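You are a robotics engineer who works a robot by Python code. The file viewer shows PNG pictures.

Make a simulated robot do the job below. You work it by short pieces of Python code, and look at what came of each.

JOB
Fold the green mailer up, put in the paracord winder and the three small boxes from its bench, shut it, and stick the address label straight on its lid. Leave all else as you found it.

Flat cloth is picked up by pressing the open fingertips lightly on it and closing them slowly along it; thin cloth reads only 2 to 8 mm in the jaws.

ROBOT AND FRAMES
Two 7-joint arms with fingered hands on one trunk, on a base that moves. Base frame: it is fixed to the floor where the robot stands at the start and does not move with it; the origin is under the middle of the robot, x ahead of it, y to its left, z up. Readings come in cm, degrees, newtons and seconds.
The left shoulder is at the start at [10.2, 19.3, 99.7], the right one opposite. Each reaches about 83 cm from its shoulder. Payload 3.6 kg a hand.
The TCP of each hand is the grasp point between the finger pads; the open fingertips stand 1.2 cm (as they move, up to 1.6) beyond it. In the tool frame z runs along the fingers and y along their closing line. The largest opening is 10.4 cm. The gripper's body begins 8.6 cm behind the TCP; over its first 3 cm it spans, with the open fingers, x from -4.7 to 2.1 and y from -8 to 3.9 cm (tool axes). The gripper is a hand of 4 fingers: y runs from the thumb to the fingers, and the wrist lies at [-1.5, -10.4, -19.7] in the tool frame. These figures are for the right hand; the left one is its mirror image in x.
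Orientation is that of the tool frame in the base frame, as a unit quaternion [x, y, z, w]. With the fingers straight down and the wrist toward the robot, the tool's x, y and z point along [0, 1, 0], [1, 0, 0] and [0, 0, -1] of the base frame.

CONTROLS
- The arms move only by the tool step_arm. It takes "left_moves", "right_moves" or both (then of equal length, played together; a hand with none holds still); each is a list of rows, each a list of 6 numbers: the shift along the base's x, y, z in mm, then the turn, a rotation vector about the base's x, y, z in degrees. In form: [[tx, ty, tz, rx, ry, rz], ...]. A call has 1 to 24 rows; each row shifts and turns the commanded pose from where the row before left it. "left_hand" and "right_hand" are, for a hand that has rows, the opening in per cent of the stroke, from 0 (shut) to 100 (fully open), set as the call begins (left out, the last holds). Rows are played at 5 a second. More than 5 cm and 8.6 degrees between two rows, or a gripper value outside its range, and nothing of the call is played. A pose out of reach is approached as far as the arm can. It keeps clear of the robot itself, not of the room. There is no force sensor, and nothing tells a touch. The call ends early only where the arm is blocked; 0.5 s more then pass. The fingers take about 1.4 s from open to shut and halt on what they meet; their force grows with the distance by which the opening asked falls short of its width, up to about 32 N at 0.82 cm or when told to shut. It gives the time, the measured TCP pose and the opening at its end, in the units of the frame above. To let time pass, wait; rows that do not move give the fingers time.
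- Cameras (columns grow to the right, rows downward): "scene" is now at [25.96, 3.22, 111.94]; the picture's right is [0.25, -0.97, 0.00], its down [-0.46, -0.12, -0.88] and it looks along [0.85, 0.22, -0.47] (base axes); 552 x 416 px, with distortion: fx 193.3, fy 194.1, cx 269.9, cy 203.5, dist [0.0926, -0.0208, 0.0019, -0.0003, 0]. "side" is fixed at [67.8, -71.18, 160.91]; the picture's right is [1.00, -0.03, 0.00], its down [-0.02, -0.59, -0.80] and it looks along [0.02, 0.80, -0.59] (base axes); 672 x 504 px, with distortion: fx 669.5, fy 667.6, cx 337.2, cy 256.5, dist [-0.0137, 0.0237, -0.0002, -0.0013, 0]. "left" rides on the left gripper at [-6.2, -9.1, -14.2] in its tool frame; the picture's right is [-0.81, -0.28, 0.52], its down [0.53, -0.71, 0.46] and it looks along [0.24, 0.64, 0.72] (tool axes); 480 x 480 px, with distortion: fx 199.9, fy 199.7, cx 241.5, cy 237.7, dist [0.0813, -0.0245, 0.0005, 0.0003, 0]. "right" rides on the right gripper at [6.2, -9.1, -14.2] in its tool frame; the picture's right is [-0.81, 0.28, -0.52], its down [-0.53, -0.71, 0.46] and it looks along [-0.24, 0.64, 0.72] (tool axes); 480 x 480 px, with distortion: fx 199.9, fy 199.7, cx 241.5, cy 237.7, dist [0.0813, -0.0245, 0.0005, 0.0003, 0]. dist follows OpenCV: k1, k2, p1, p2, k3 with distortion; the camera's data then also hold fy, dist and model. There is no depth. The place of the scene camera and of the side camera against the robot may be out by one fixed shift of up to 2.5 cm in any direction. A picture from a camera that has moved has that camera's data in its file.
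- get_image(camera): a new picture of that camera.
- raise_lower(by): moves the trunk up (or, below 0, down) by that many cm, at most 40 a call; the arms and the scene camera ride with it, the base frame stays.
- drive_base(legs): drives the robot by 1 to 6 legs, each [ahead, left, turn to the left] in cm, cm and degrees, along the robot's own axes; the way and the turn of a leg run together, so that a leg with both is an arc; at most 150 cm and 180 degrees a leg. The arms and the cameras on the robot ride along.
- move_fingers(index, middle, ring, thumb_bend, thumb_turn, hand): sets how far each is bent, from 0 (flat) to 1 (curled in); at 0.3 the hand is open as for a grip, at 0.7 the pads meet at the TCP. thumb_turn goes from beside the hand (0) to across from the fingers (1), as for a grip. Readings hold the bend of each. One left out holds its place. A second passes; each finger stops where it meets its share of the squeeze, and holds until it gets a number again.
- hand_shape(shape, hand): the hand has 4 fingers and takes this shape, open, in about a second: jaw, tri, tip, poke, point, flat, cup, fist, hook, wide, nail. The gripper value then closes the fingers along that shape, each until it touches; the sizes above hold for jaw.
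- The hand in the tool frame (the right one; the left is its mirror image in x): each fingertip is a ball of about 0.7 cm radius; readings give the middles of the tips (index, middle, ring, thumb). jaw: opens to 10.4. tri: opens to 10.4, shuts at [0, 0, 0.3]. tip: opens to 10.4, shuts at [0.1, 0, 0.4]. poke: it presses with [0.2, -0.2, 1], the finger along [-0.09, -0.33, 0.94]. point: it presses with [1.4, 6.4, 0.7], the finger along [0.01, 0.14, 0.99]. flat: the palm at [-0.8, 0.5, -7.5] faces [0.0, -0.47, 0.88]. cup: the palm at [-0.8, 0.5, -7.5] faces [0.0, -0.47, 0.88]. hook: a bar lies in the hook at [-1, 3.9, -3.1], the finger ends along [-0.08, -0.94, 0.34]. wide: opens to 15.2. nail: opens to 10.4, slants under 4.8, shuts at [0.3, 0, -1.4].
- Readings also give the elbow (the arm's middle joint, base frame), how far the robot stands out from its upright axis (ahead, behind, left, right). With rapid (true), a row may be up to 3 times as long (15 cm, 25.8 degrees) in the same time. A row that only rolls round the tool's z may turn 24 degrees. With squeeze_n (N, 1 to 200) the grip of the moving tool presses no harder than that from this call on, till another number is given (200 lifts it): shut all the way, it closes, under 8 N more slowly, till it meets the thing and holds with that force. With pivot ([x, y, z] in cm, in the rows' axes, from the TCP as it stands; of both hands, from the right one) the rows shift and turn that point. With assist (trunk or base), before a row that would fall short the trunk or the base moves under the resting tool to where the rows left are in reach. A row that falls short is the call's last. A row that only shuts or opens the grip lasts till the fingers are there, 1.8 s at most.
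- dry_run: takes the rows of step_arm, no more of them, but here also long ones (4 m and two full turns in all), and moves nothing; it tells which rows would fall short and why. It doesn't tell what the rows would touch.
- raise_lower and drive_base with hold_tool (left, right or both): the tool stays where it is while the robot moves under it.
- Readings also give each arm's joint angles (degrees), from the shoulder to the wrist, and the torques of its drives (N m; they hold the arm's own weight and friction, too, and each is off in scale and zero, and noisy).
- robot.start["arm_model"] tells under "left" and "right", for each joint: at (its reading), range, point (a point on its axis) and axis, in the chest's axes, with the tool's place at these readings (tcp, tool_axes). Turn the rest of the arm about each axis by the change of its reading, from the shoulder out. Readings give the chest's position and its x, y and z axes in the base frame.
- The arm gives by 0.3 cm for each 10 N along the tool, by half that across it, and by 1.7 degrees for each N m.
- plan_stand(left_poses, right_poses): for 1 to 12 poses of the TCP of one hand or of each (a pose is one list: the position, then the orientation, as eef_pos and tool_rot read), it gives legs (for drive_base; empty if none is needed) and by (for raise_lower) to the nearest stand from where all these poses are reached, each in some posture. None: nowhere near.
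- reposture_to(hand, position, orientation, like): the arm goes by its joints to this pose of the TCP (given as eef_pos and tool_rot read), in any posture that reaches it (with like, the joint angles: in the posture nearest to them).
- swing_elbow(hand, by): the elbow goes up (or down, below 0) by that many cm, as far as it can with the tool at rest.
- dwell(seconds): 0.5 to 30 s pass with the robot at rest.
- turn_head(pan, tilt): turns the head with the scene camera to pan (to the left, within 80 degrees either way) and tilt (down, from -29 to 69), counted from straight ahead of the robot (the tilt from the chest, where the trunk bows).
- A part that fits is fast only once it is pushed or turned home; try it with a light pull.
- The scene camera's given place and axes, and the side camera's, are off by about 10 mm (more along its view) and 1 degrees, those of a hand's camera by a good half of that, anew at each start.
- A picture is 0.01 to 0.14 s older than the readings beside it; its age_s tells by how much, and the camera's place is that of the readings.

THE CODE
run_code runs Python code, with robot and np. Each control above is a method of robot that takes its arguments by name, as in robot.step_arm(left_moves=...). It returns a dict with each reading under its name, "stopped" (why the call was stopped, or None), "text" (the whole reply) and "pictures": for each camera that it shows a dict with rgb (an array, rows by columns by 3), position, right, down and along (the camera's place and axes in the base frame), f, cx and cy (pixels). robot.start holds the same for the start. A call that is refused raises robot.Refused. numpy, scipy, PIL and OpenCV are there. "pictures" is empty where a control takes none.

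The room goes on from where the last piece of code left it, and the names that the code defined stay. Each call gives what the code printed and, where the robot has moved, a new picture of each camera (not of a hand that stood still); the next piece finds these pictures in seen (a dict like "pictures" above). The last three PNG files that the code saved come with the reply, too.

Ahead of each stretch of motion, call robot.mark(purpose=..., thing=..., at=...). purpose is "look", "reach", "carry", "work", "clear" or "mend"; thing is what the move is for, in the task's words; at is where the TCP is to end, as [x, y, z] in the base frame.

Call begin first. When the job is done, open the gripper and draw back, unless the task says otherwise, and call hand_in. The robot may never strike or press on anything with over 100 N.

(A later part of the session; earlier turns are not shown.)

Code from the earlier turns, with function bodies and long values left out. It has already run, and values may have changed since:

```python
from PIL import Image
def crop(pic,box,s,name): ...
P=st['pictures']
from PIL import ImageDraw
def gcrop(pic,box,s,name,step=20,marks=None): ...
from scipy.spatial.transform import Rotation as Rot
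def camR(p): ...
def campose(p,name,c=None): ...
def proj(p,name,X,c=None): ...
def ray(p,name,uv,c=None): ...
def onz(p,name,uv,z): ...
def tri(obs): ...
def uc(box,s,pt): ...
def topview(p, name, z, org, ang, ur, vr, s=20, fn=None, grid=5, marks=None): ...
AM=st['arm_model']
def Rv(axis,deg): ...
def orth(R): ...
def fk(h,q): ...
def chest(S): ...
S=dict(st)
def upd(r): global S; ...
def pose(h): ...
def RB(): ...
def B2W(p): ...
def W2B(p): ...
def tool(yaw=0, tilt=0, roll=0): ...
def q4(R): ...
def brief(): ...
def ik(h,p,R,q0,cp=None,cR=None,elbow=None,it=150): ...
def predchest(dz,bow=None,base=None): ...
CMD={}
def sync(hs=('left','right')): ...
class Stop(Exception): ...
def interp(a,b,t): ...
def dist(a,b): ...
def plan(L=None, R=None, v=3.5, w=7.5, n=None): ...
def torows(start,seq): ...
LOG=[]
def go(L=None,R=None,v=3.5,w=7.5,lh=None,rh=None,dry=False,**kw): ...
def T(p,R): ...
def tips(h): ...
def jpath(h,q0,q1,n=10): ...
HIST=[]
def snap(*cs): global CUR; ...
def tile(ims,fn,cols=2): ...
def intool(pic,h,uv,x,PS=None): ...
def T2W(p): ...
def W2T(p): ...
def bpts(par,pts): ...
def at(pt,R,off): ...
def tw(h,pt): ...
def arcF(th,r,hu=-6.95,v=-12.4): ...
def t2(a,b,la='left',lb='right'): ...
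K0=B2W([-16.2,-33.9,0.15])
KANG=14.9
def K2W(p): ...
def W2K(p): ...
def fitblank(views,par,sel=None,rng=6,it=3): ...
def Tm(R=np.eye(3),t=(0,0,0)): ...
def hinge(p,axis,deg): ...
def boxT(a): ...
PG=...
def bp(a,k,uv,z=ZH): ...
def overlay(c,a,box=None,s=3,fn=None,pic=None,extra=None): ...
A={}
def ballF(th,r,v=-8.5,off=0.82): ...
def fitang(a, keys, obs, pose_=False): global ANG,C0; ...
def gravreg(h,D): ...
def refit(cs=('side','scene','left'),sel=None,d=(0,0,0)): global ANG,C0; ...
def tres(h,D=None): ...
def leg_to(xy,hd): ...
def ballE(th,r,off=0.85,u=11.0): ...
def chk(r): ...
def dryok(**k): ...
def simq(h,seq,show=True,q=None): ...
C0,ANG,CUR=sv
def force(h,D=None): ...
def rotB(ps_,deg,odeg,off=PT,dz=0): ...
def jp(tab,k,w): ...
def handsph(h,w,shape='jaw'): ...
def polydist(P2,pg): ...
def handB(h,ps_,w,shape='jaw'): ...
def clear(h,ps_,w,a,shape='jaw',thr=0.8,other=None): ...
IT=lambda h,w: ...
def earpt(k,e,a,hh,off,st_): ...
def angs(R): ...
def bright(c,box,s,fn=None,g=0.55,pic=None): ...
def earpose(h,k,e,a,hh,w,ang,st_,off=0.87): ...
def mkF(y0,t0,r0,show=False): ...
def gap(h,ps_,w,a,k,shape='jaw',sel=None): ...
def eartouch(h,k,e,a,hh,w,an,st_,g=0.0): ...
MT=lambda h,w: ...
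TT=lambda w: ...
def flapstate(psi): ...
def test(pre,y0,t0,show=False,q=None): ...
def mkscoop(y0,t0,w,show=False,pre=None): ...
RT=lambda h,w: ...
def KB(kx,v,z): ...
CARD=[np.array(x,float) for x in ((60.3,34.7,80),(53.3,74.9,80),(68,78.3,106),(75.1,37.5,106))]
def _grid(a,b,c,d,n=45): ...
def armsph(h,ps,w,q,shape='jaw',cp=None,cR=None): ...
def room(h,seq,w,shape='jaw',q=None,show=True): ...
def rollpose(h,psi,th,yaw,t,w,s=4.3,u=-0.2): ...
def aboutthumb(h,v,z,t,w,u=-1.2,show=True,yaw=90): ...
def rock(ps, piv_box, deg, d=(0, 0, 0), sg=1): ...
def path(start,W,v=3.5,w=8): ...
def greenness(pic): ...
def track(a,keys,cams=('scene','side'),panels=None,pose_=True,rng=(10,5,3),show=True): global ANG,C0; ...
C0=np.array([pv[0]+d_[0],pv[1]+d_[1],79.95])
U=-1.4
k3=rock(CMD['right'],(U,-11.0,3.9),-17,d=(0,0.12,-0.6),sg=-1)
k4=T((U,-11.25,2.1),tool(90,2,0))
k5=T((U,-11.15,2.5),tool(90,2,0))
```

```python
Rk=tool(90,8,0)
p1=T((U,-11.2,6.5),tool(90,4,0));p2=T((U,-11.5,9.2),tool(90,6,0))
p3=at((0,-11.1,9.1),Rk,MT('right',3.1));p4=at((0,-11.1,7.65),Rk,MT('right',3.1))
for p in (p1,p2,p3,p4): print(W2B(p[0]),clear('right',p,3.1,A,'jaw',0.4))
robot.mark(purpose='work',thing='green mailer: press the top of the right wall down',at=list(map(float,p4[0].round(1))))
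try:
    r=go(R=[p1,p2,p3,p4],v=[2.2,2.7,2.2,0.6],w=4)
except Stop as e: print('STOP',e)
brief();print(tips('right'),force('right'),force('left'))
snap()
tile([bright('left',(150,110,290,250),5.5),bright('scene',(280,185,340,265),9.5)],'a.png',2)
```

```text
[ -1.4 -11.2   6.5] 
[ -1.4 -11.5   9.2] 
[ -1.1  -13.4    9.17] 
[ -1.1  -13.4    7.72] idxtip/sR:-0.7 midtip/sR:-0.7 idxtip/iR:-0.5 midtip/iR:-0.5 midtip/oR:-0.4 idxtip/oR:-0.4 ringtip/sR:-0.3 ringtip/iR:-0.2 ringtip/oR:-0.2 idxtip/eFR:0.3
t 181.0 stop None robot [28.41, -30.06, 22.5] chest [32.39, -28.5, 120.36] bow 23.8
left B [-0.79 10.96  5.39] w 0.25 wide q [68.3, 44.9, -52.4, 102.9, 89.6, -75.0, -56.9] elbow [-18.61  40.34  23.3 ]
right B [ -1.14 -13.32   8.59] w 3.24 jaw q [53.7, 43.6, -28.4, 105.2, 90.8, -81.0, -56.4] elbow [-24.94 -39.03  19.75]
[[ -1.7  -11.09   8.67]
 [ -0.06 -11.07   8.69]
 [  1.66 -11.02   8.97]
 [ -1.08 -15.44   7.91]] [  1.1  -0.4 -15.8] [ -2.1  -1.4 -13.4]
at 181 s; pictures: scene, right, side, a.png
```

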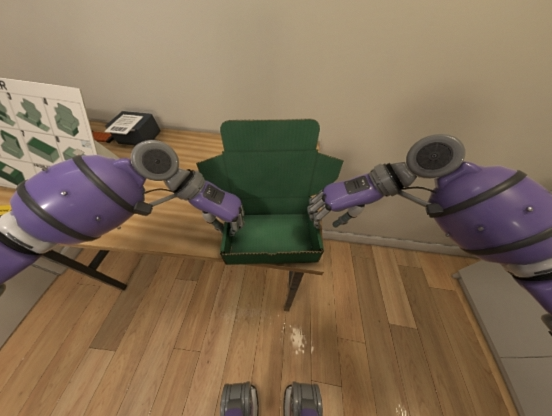

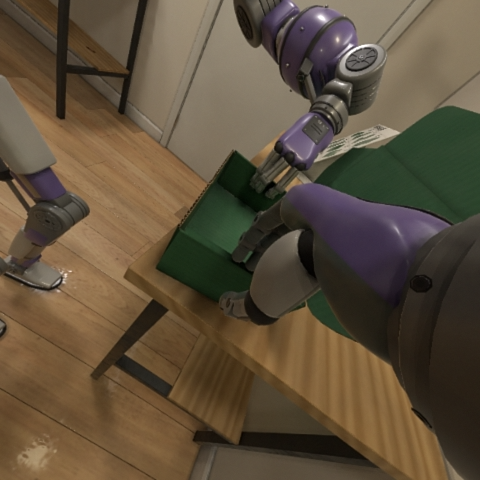

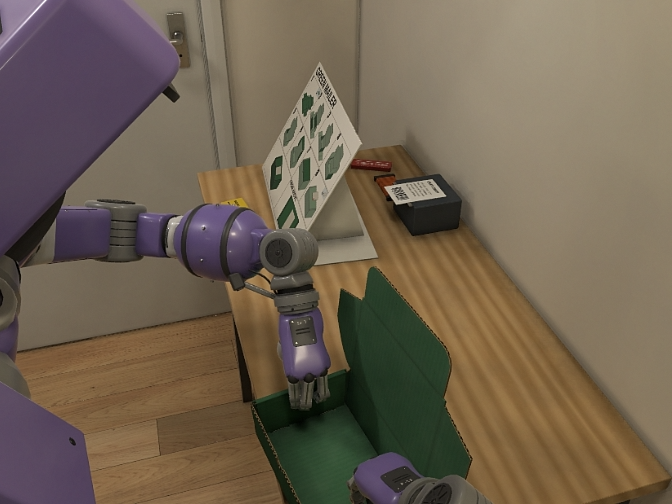

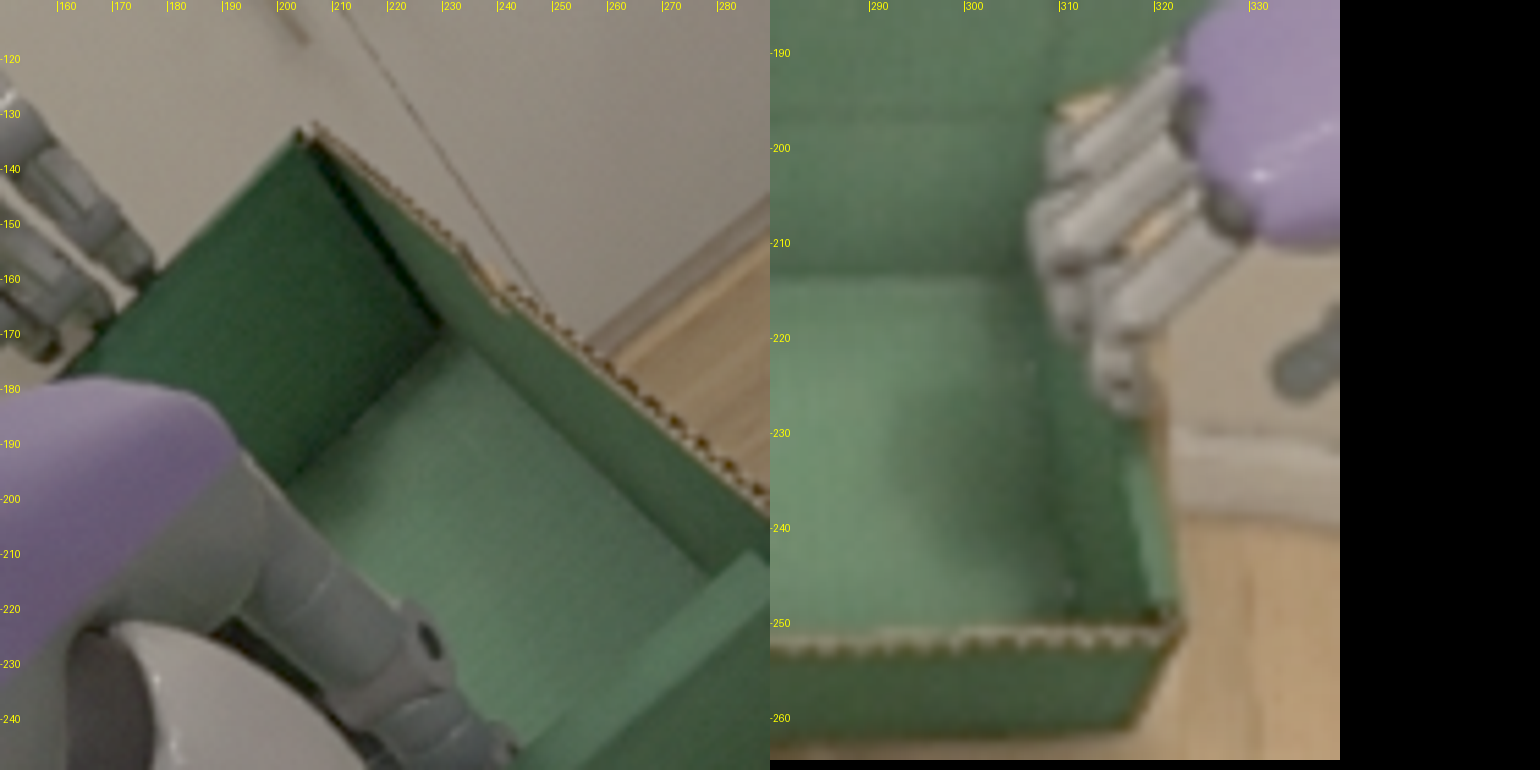

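```python
for D in LOG[-30:]:
    p=np.array(D['left_eef_pos']);R=Rot.from_quat(D['left_tool_rot']).as_matrix()
    tp=W2B(p+np.array(D['left_fingertips'])@R.T)
    try: f=force('left',D)
    except Exception as e: f=None
    print(D['t'],W2B(p).round(2),D['left_width'],tp[:3,2].round(2),f)
```

```text
127.8 [-2.48 28.88  5.94] 7.57 [ 9.07  9.12 11.16] [ 0.1 -2.7  1. ]
130.5 [ 1.55 13.13  8.46] 6.56 [11.21 11.16 11.45] [-1.2 -4.   1. ]
131.9 [ 0.95 11.23  6.13] 4.86 [6.89 6.91 7.21] [-1.5 -4.6 -1.7]
133.0 [ 1.16 11.69  4.19] 3.8 [4.08 3.92 4.31] [-0.6 -1.6  0.3]
134.6 [ 1.32 12.78  3.91] 2.36 [3.62 3.62 4.  ] [-0.4 -0.2  3.2]
135.7 [ 1.46 13.06  4.  ] 1.26 [4.   3.99 4.38] [-0.4 -4.6  3. ]
136.7 [ 1.56 12.71  3.79] 0.89 [3.5  3.58 3.98] [-0.7 -1.4 -7.6]
137.8 [ 1.54 12.86  2.45] 1.26 [2.22 2.24 2.57] [-0.8 -6.1 -7.7]
138.5 [ 1.54 12.68  2.64] 1.56 [2.4  2.4  2.84] [-0.7 -2.   2.9]
140.2 [ 1.95 14.56  8.15] 3.35 [8.09 8.18 8.49] [-0.   1.  -5.9]
141.2 [ 1.63 12.82  5.58] 3.32 [5.19 5.13 5.56] [-0.9 -1.   3.2]
142.9 [ 1.62 12.83  5.59] 0.54 [5.19 5.16 5.59] [-0.5  0.6  2.9]
145.4 [ 1.63 12.84  5.59] 0.09 [5.18 5.18 5.6 ] [ 0.  -0.1  2.8]
147.9 [-0.79 11.    5.74] 0.16 [5.35 5.32 5.76] [-0.6 -0.5  2.4]
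152.3 [-0.73 11.07  5.53] 0.15 [5.22 5.24 5.57] [  0.9  -2.8 -10.7]
154.5 [-0.64 11.06  5.5 ] 0.22 [5.18 5.15 5.47] [ -0.3  -3.2 -10. ]
155.6 [-0.64 11.06  5.49] 0.22 [5.17 5.14 5.46] [-0.3 -2.7 -9.1]
157.8 [-0.61 11.03  5.5 ] 0.15 [5.03 5.2  5.47] [-1.2 -1.6 -7.7]
160.6 [-0.58 11.11  5.51] 0.21 [5.05 5.16 5.63] [-2.8 -0.2 -8. ]
165.2 [-0.7  10.96  5.58] 0.15 [5.12 5.28 5.62] [ 0.9 -1.7 -8. ]
168.1 [-0.62 11.07  5.54] 0.25 [5.29 5.31 5.56] [ -0.4  -2.6 -15.5]
169.4 [-0.67 11.03  5.42] 0.25 [5.   5.19 5.52] [ -0.4  -1.5 -15.6]
170.7 [-0.67 11.03  5.42] 0.25 [5.   5.19 5.52] [ -1.1  -1.1 -15.5]
171.9 [-0.67 11.01  5.41] 0.25 [4.99 5.18 5.51] [ -0.4  -0.7 -15.3]
173.9 [-0.67 11.03  5.41] 0.25 [4.99 5.18 5.51] [ -0.5  -1.4 -15.1]
175.4 [-0.78 10.96  5.39] 0.25 [4.97 5.15 5.48] [ -0.3  -2.  -14.6]
176.7 [-0.79 10.95  5.39] 0.25 [4.97 5.15 5.49] [ -1.3  -1.9 -14.3]
178.0 [-0.78 10.96  5.39] 0.25 [4.97 5.15 5.49] [ -1.2  -1.9 -14.6]
178.9 [-0.78 10.96  5.39] 0.25 [4.97 5.15 5.49] [ -0.6  -2.1 -14.8]
181.0 [-0.79 10.96  5.39] 0.25 [5.08 5.16 5.49] [ -2.1  -1.4 -13.4]
at 181 s; pictures: none, as the robot has not moved
```

```python
def flip(im): return im.transpose(Image.FLIP_LEFT_RIGHT)
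pr=HIST[-4][1]['right']
ims=[bright('left',(170,115,260,205),8.5),flip(bright('right',(225,85,315,175),8.5,pic=pr))]
tile(ims,'a.png',2)
ims=[overlay('left',A,(170,115,260,205),8.5),flip(overlay('right',A,(225,85,315,175),8.5,pic=pr))]
tile(ims,'b.png',2)
bright('scene',(210,195,335,270),12,'c.png')
print(PG['iR'],PG['sR'],PG['oR'],PG['F'])
```

```text
[(-7.05, -19.5), (-6.8, -26.55), (6.8, -26.55), (7.05, -19.5)] [(-7.1, -18.85), (-7.1, -19.5), (7.1, -19.5), (7.1, -18.85)] [(-7.4, -11.5), (-7.4, -18.85), (7.4, -18.85), (7.4, -11.5)] [(-7.4, -11.2), (-14.6, -11.2), (-14.6, -1), (-13.6, 0), (-14.6, 1), (-14.6, 11.2), (-7.4, 11.2)]
at 181 s; pictures: a.png, b.png, c.png
```

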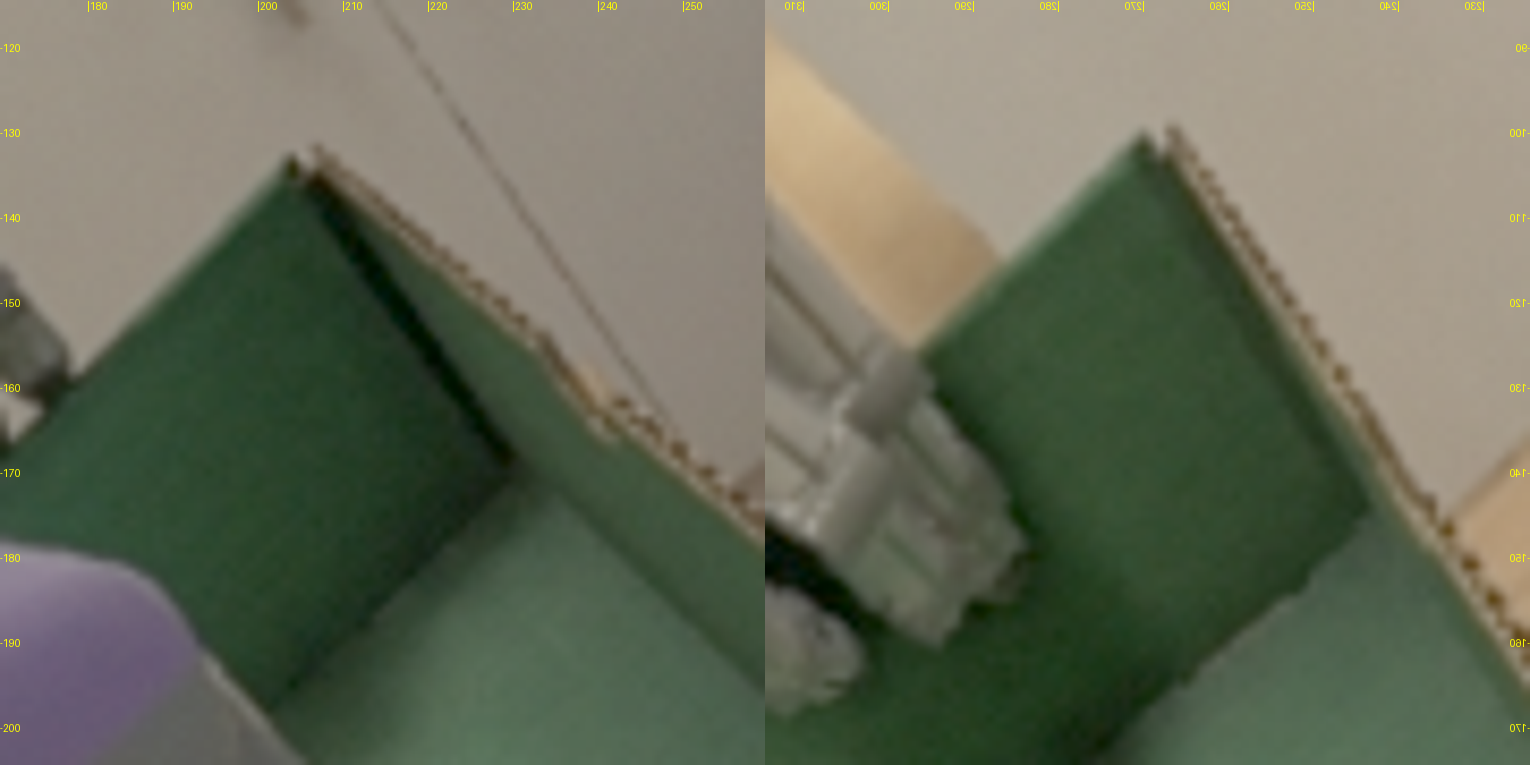

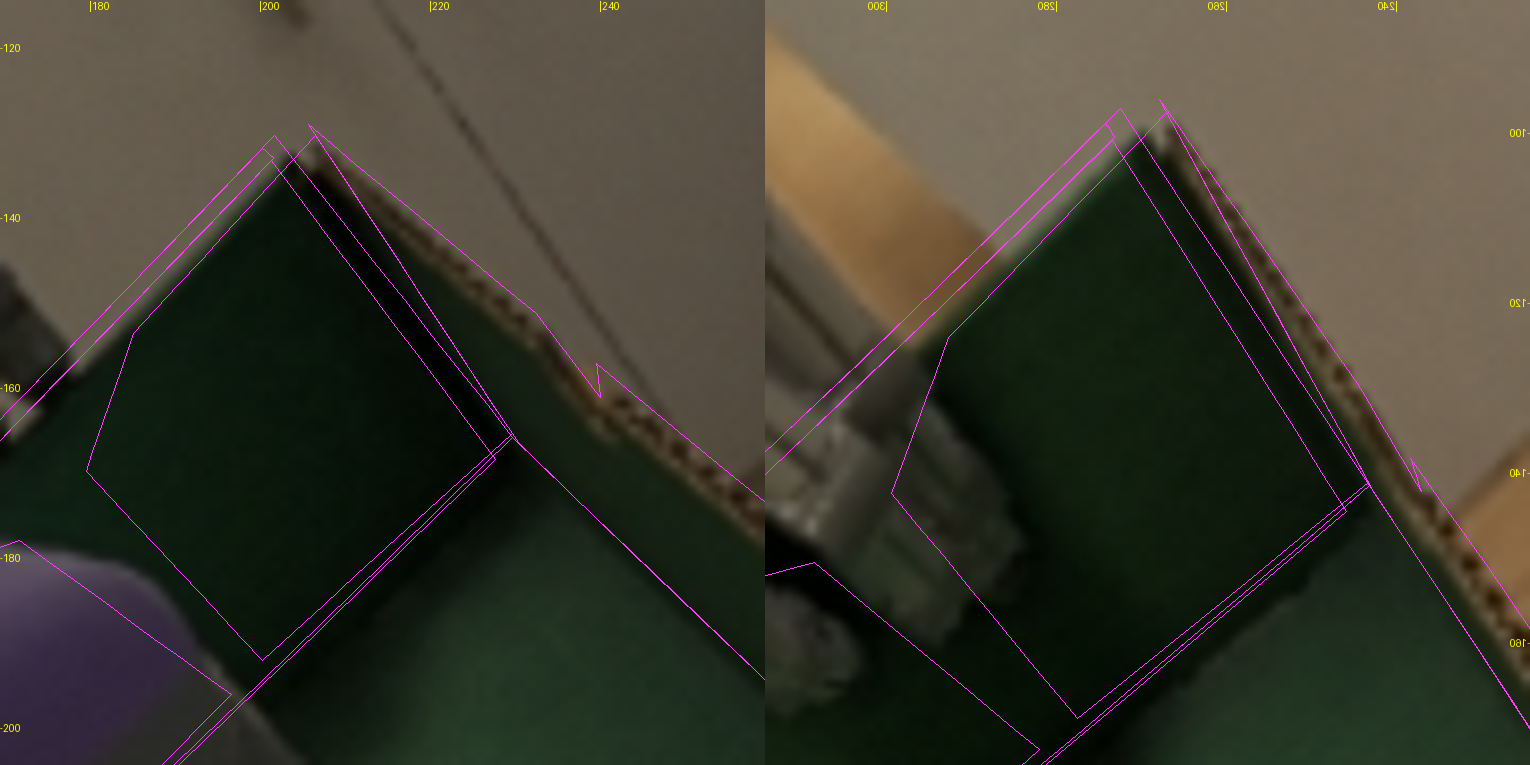

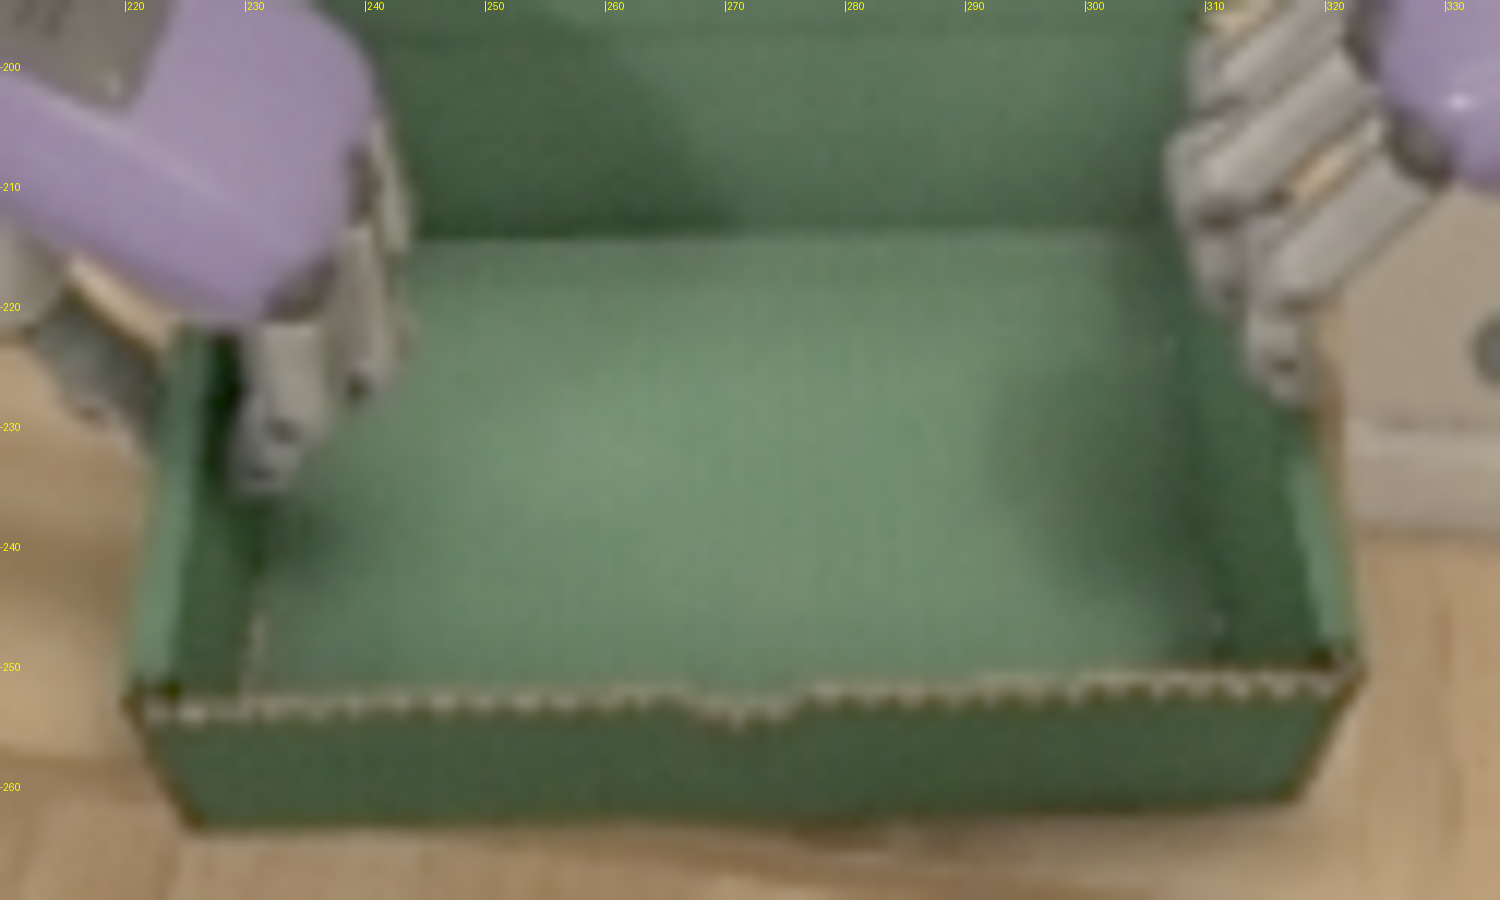

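```python
print(S['text'][-1500:])
print(K0,KANG,W2K(C0))
print('CARD',W2K(np.array(CARD)).min(0),W2K(np.array(CARD)).max(0))
for n,p in dict(blue=(52.5,45.5,81),yellow=(48.5,57,81),red=(80,76.5,81),wind=(82.5,65,81),disp=(91,53,88),cb1=(60.3,34.7,80),cb2=(53.3,74.9,80),ct1=(75.1,37.5,106),ct2=(68,78.3,106),foot=(79,37.9,80),rob=(28.41,-30.06,0)).items(): print(n,W2K(np.array(p,float)).round(1))
seen_=set()
for D,_ in HIST:
    key=(tuple(D['robot x, y, heading']),round(D['chest position'][2]))
    if key not in seen_:
        seen_.add(key);print(D['t'],D['robot x, y, heading'],D['chest position'],D['stands out'],round(np.degrees(np.arcsin(D['chest axes'][2][0])),1),D['trunk travel left (down, up)'],D['head pan, tilt'])
print(AM['left'])
```

```text
t: 181.0
left_eef_pos: [63.53, -4.1, 85.34]
left_tool_rot: [0.994, 0.108, 0.003, 0.002]
left_width: 0.25
left_shape: wide
left_bend: [0.7, 0.71, 0.72, 0.65, 1.0]
left_fingertips: [[-0.66, 0.63, 0.31], [0.64, 0.35, 0.24], [2.69, 0.04, -0.08], [-0.33, -1.23, 0.19]]
left_joint angles: [68.3, 44.9, -52.4, 102.9, 89.6, -75.0, -56.9]
left_joint torques: [6.94, 4.26, 1.14, 1.32, -0.46, -0.32, -0.25]
left_elbow: [35.41, 15.64, 103.25]
right_eef_pos: [72.97, -26.47, 88.54]
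right_tool_rot: [-0.204, 0.976, 0.077, -0.014]
right_width: 3.24
right_shape: jaw
right_bend: [0.59, 0.59, 0.58, 0.57, 1.0]
right_fingertips: [[0.57, 2.21, 0.27], [-1.07, 2.24, 0.26], [-2.8, 2.33, -0.01], [-0.06, -2.2, 0.34]]
right_joint angles: [53.7, 43.6, -28.4, 105.2, 90.8, -81.0, -56.4]
right_joint torques: [4.2, 6.67, 1.57, 0.63, -1.66, -0.64, -0.24]
right_elbow: [61.51, -59.58, 99.7]
right joints allow a turn about the tool's z of: [120.0, -150.0]
trunk travel left (down, up): [-42.6, 11.0]
robot x, y, heading: [28.41, -30.06, 22.5]
stands out: [51.1, 26.0, 47.5, 47.6]
chest position: [32.39, -28.5, 120.36]
chest axes: [[0.8337, 0.3402, -0.4351], [-0.3778, 0.9259, 0.0], [0.4028, 0.1644, 0.9004]]
head pan, tilt: [0.0, 52.0]
[ 64.79 -28.89  79.9 ] 14.9 [ 7.61 13.57  0.05]
CARD [12.01 61.5   0.1 ] [ 30.66 103.25  26.1 ]
blue [ 7.2 75.   1.1]
yellow [ 6.3 87.2  1.1]
red [41.8 97.9  1.1]
wind [41.3 86.2  1.1]
disp [46.4 72.4  8.1]
cb1 [12.  62.6  0.1]
cb2 [ 15.6 103.3   0.1]
ct1 [27.  61.5 26.1]
ct2 [ 30.7 102.8  26.1]
foot [30.9 60.9  0.1]
rob [-35.5   8.2 -79.9]
18.1 [25.4, -12.32, 16.0] [26.54, -12.34, 128.9] [54.5, 26.0, 46.1, 51.0] 13.6 [-50.5, 3.1] [0.0, 52.0]
20.2 [25.39, -12.32, 16.0] [26.43, -12.32, 128.76] [56.2, 26.0, 41.4, 53.0] 13.6 [-50.5, 3.1] [0.0, 52.0]
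23.7 [25.39, -12.32, 15.9] [26.37, -12.34, 128.89] [56.5, 26.0, 41.4, 40.2] 13.6 [-50.5, 3.1] [0.0, 52.0]
54.8 [25.39, -12.33, 15.9] [26.09, -12.45, 128.79] [52.8, 26.0, 35.3, 44.7] 13.5 [-50.5, 3.1] [0.0, 52.0]
74.1 [28.41, -30.06, 22.5] [32.43, -28.49, 120.51] [48.5, 26.0, 44.7, 43.9] 23.6 [-42.6, 11.0] [0.0, 52.0]
78.0 [28.41, -30.06, 22.5] [32.48, -28.41, 120.37] [58.7, 26.0, 44.7, 46.1] 23.8 [-42.6, 11.0] [0.0, 52.0]
91.4 [28.41, -30.07, 22.5] [32.52, -28.53, 120.2] [48.2, 26.0, 44.7, 47.4] 23.8 [-42.6, 11.0] [0.0, 52.0]
100.2 [28.42, -30.06, 22.5] [32.51, -28.37, 120.25] [49.6, 26.0, 39.3, 47.2] 23.8 [-42.6, 11.0] [0.0, 52.0]
136.7 [28.42, -30.07, 22.5] [32.62, -28.44, 120.28] [53.9, 26.0, 46.3, 47.5] 23.8 [-42.6, 11.0] [0.0, 52.0]
{'at': [48.97, 96.48, 44.89, 115.68, 103.67, -104.04, 31.19], 'range': [[-66.0, 170.0], [-23.0, 147.0], [-147.0, 147.0], [2.0, 144.0], [-164.0, 164.0], [-115.0, 115.0], [-172.0, 172.0]], 'point': [[2.0, 12.46, 0.0], [2.0, 19.26, 0.0], [1.2, 28.56, 0.69], [-0.84, 50.03, 5.21], [-1.34, 47.91, 14.63], [-1.74, 38.07, 31.56], [3.57, 38.07, 30.14]], 'axis': [[0.0, -1.0, 0.0], [0.6565, 0.0, 0.7544], [0.0851, -0.9936, -0.074], [0.9943, 0.0799, 0.0703], [0.0208, 0.5023, -0.8644], [-0.1335, -0.8555, -0.5003], [-0.9663, 0.0001, 0.2576]], 'slides': [False, False, False, False, False, False, False], 'tcp': [18.64, 36.57, 22.47], 'tool_axes': [[0.0001, 1.0, -0.0001], [0.7872, 0.0, 0.6167], [0.6167, -0.0001, -0.7872]]}
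at 181 s; pictures: none, as the robot has not moved
```

```python
def ov(c,pic,pts_list,box,s,g=0.7):
    im=bright(c,box,s,None,g,pic);d=ImageDraw.Draw(im)
    for X,col in pts_list:
        X=np.atleast_2d(np.array(X,float))
        if len(X)==1:
            x,y=(proj(pic,c,X)[0]+0.5-np.array(box[:2]))*s;d.ellipse([x-4,y-4,x+4,y+4],outline=col)
        else:
            for i in range(len(X)-1):
                uv=(proj(pic,c,np.linspace(X[i],X[i+1],12))+0.5-np.array(box[:2]))*s;d.line([tuple(x) for x in uv],fill=col)
    return im
card=[(60.3,34.7,80),(53.3,74.9,80),(68,78.3,106),(75.1,37.5,106),(60.3,34.7,80)]
tab=[K2W(np.array(p,float)) for p in [(0,0,0),(0,107,0),(53.5,107,0),(53.5,0,0),(0,0,0)]]
G=[((52.5,45.5,81),'blue'),((48.5,57,81),'yellow'),((80,76.5,81),'red'),((82.5,65,81),'orange'),((91,53,88),'white')]
L_=[(card,'magenta'),(tab,'cyan')]+G
ov('side',P['side'],L_,(170,40,520,300),4).save('a.png')
ov('scene',P['scene'],L_,(60,70,400,300),4).save('b.png')
print([(i,D['t'],list(c.keys())) for i,(D,c) in enumerate(HIST)][:12])
```

```text
[(0, 18.1, ['scene', 'side', 'left', 'right']), (1, 20.2, ['scene', 'side', 'left', 'right']), (2, 21.9, ['scene', 'side', 'left', 'right']), (3, 23.7, ['scene', 'side', 'left', 'right']), (4, 24.9, ['scene', 'side', 'left', 'right']), (5, 25.5, ['scene', 'side', 'left', 'right']), (6, 26.6, ['scene', 'side', 'left', 'right']), (7, 28.1, ['scene', 'side', 'left', 'right']), (8, 29.0, ['scene', 'side', 'left', 'right']), (9, 33.9, ['scene', 'side', 'left', 'right']), (10, 38.5, ['scene', 'side', 'left', 'right']), (11, 43.0, ['scene', 'side', 'left', 'right'])]
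at 181 s; pictures: a.png, b.png
```

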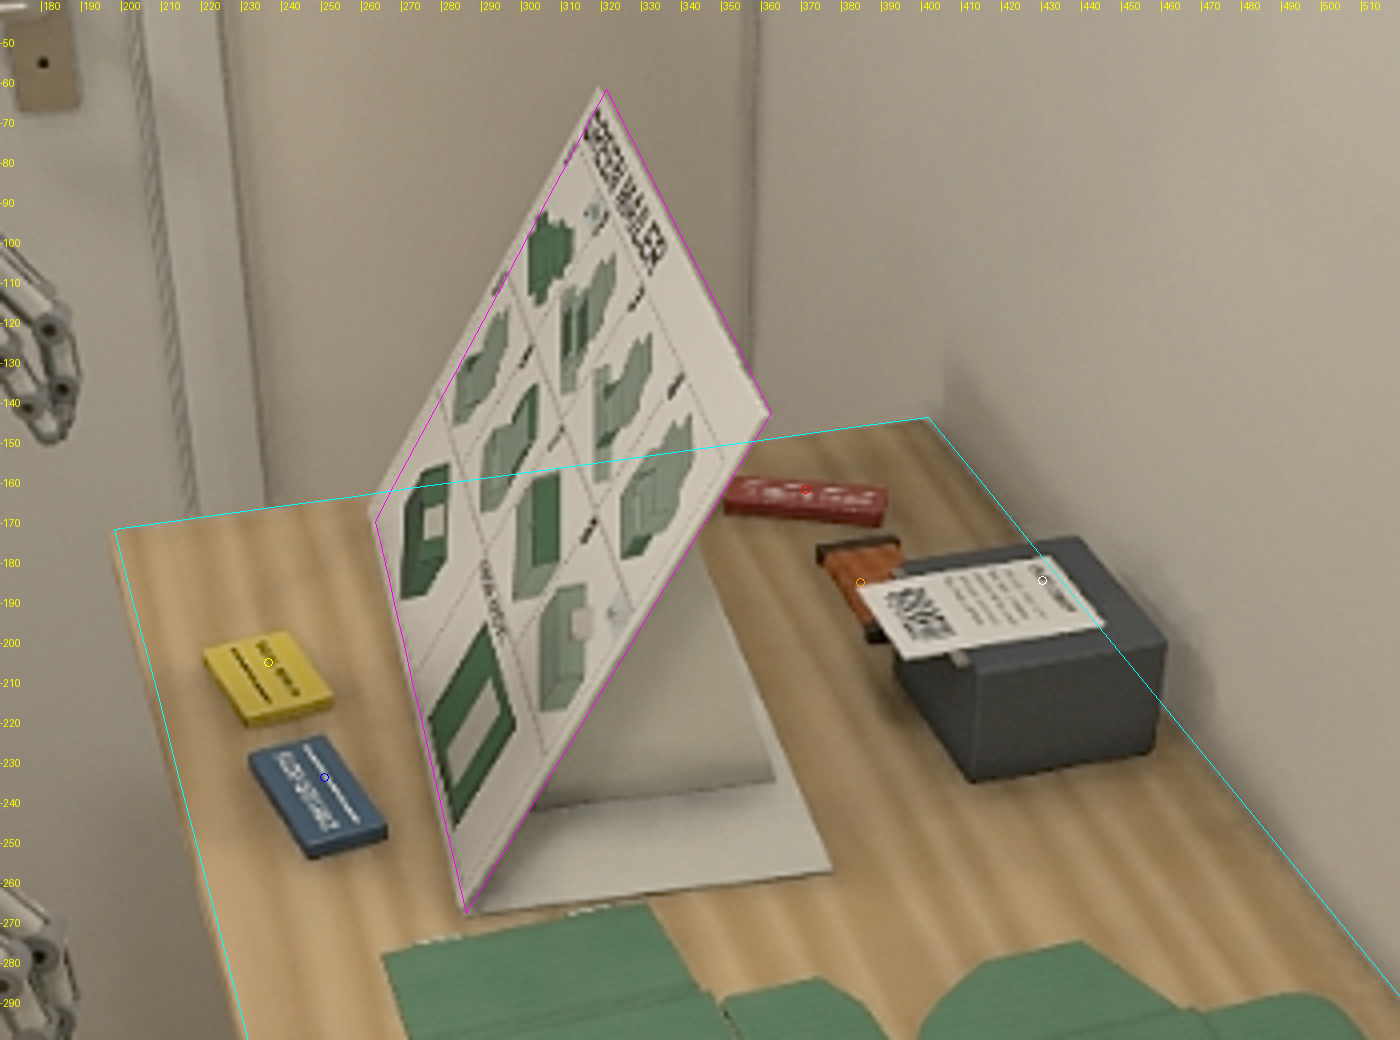

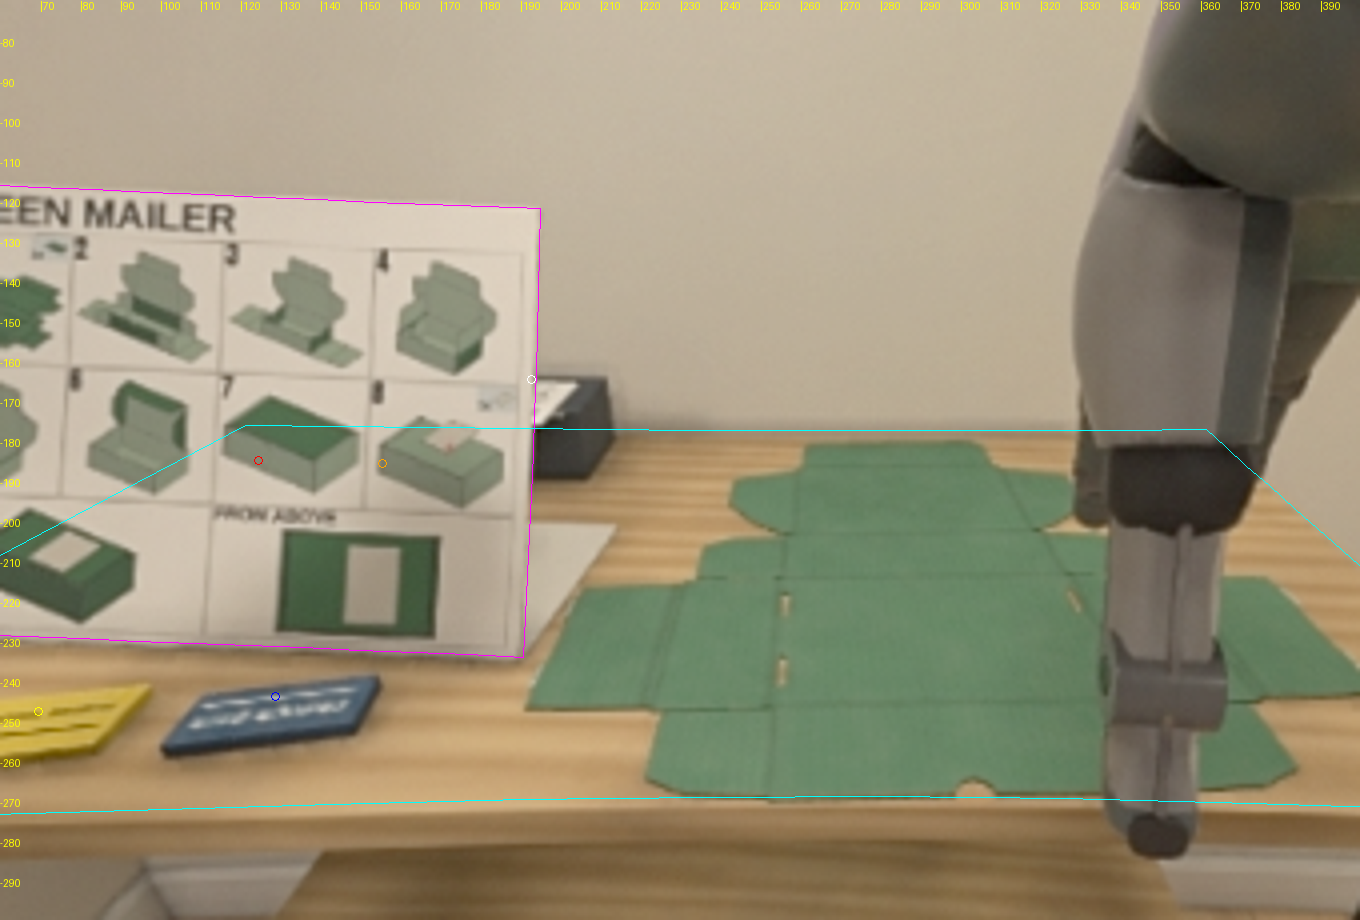

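```python
ims=[bright('side',(0,0,672,504),1.15,None,0.6,HIST[0][1]['side']),bright('side',(0,0,672,504),1.15,None,0.6,CUR['side']),bright('scene',(0,0,552,416),1.4,None,0.6,HIST[0][1]['scene']),bright('scene',(0,0,552,416),1.4,None,0.6,CUR['scene'])]
tile(ims,'a.png',2)
ims=[bright(c,(0,0,480,480),1.1,None,0.6,HIST[i][1][c]) for i in (0,4,9) for c in ('left','right')]
tile(ims,'b.png',3)
print(robot.start['stands out'],robot.start['chest position'],robot.start['trunk travel left (down, up)'],robot.start['chest axes'])
print(len(HIST))
```

```text
[49.6, 29.4, 56.7, 33.8] [8.63, 0.03, 100.97] [-22.5, 31.1] [[0.7872, 0.0, -0.6166], [0.0, 1.0, 0.0], [0.6166, 0.0, 0.7872]]
70
at 181 s; pictures: a.png, b.png
```

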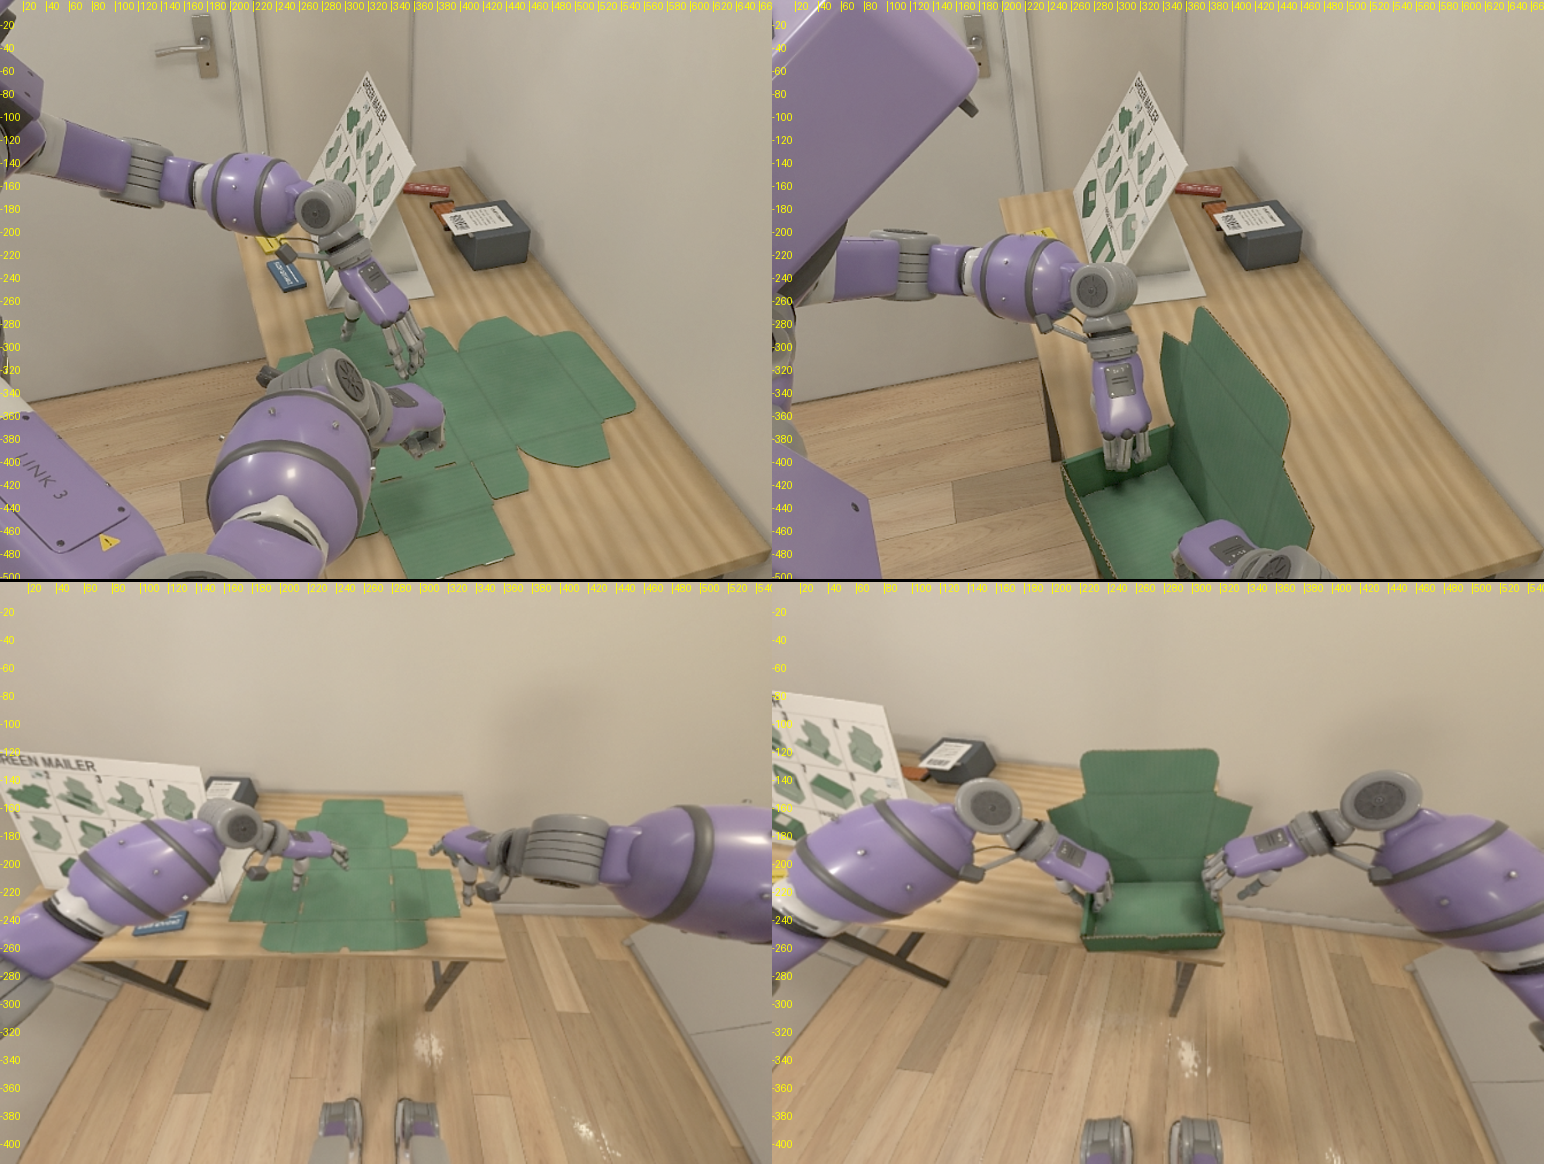

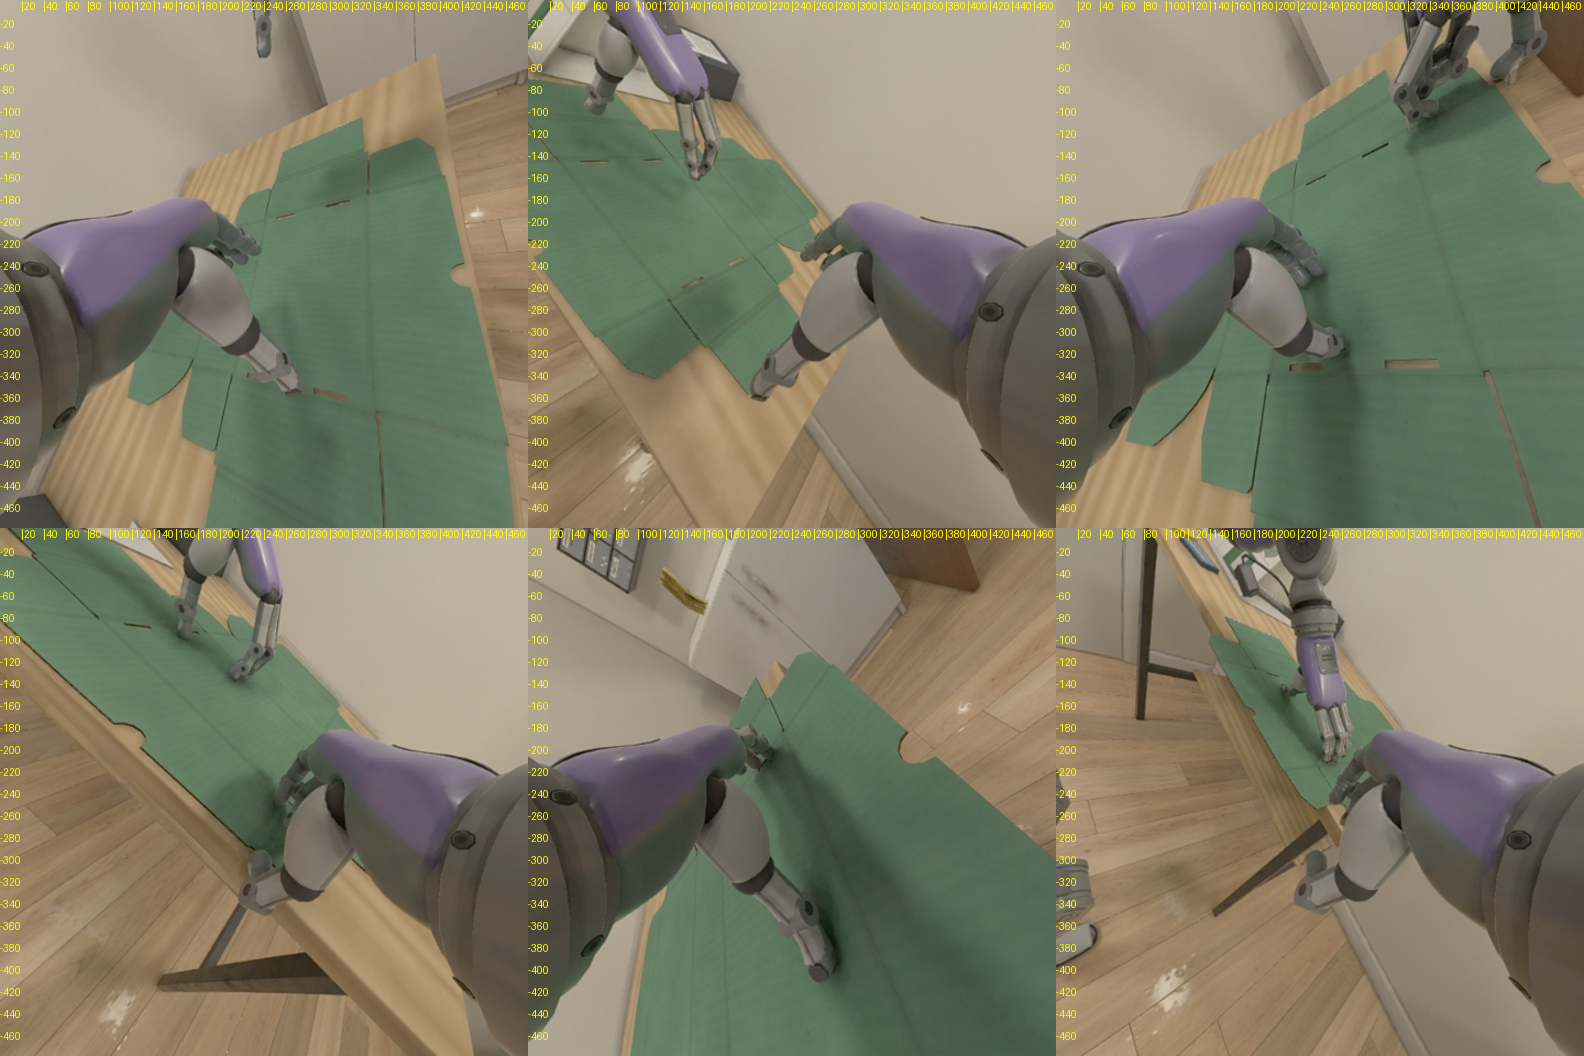

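```python
def W2R(X,D=None):
    x,y,h=(D or S)['robot x, y, heading'];return (np.array(X)-[x,y,0])@Rv([0,0,1],h)
def R2W(X,D=None):
    x,y,h=(D or S)['robot x, y, heading'];return np.array(X)@Rv([0,0,1],h).T+[x,y,0]
def grid_on(c,pic,D,ylat,box,s):
    im=bright(c,box,s,None,0.6,pic);d=ImageDraw.Draw(im);t,Rc=campose(pic,c)
    def ln(Ps,col):
        X=R2W(Ps,D);Y=(X-t)@Rc;ok=(Y[:,2]>0)&(np.hypot(Y[:,0],Y[:,1])<1.9*Y[:,2]);X=X[ok]
        if len(X)>1: d.line([tuple(x) for x in (proj(pic,c,X)+0.5-np.array(box[:2]))*s],fill=col)
    for x in (-10,0,10,20): ln(np.linspace((x,ylat,0),(x,ylat,130),60),'red' if x==0 else 'cyan')
    for z in range(0,131,10): ln(np.linspace((-20,ylat,z),(20,ylat,z),20),'yellow' if z==80 else 'cyan')
    return im
# which stored hand pictures see the hips?
for i,(D,c) in enumerate(HIST):
    for cam in ('left','right'):
        if cam in c:
            t,Rc=campose(c[cam],cam);X=R2W([[8,0,80]],D);Y=(X-t)@Rc
            if Y[0,2]>0 and np.hypot(Y[0,0],Y[0,1])<1.5*Y[0,2]:
                uv=proj(c[cam],cam,X)[0]
                if 0<uv[0]<480 and 0<uv[1]<480: print(i,cam,uv.round(),round(D['chest position'][2]),end=' | ')
tile([grid_on('left',CUR['left'],S,-10,(240,0,480,320),3),grid_on('right',HIST[-4][1]['right'],S,10,(0,0,240,320),3)],'a.png',2)
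```

```text
36 left [443.  71.] 120 | 37 left [425.  83.] 120 | 38 left [363.  28.] 120 | 39 left [423. 102.] 120 | 40 left [452. 122.] 120 | 41 left [469. 125.] 120 | 42 left [467. 156.] 120 | 44 left [451.  87.] 120 | 45 left [436.  22.] 120 | 46 left [426.  11.] 120 | 47 left [431.  57.] 120 | 50 left [428.   9.] 120 | 51 left [428.   9.] 120 | 52 left [420.  70.] 120 | 53 left [427.  25.] 120 | 59 left [455.  30.] 120 | 60 left [456.  27.] 120 | 61 left [459.  27.] 120 | 62 left [459.  27.] 120 | 63 left [459.  27.] 120 | 64 left [456.  28.] 120 | 65 left [456.  28.] 120 | 66 left [456.  27.] 120 | 67 left [456.  27.] 120 | 68 left [456.  28.] 120 | 69 left [456.  27.] 120 |
at 181 s; pictures: a.png
```

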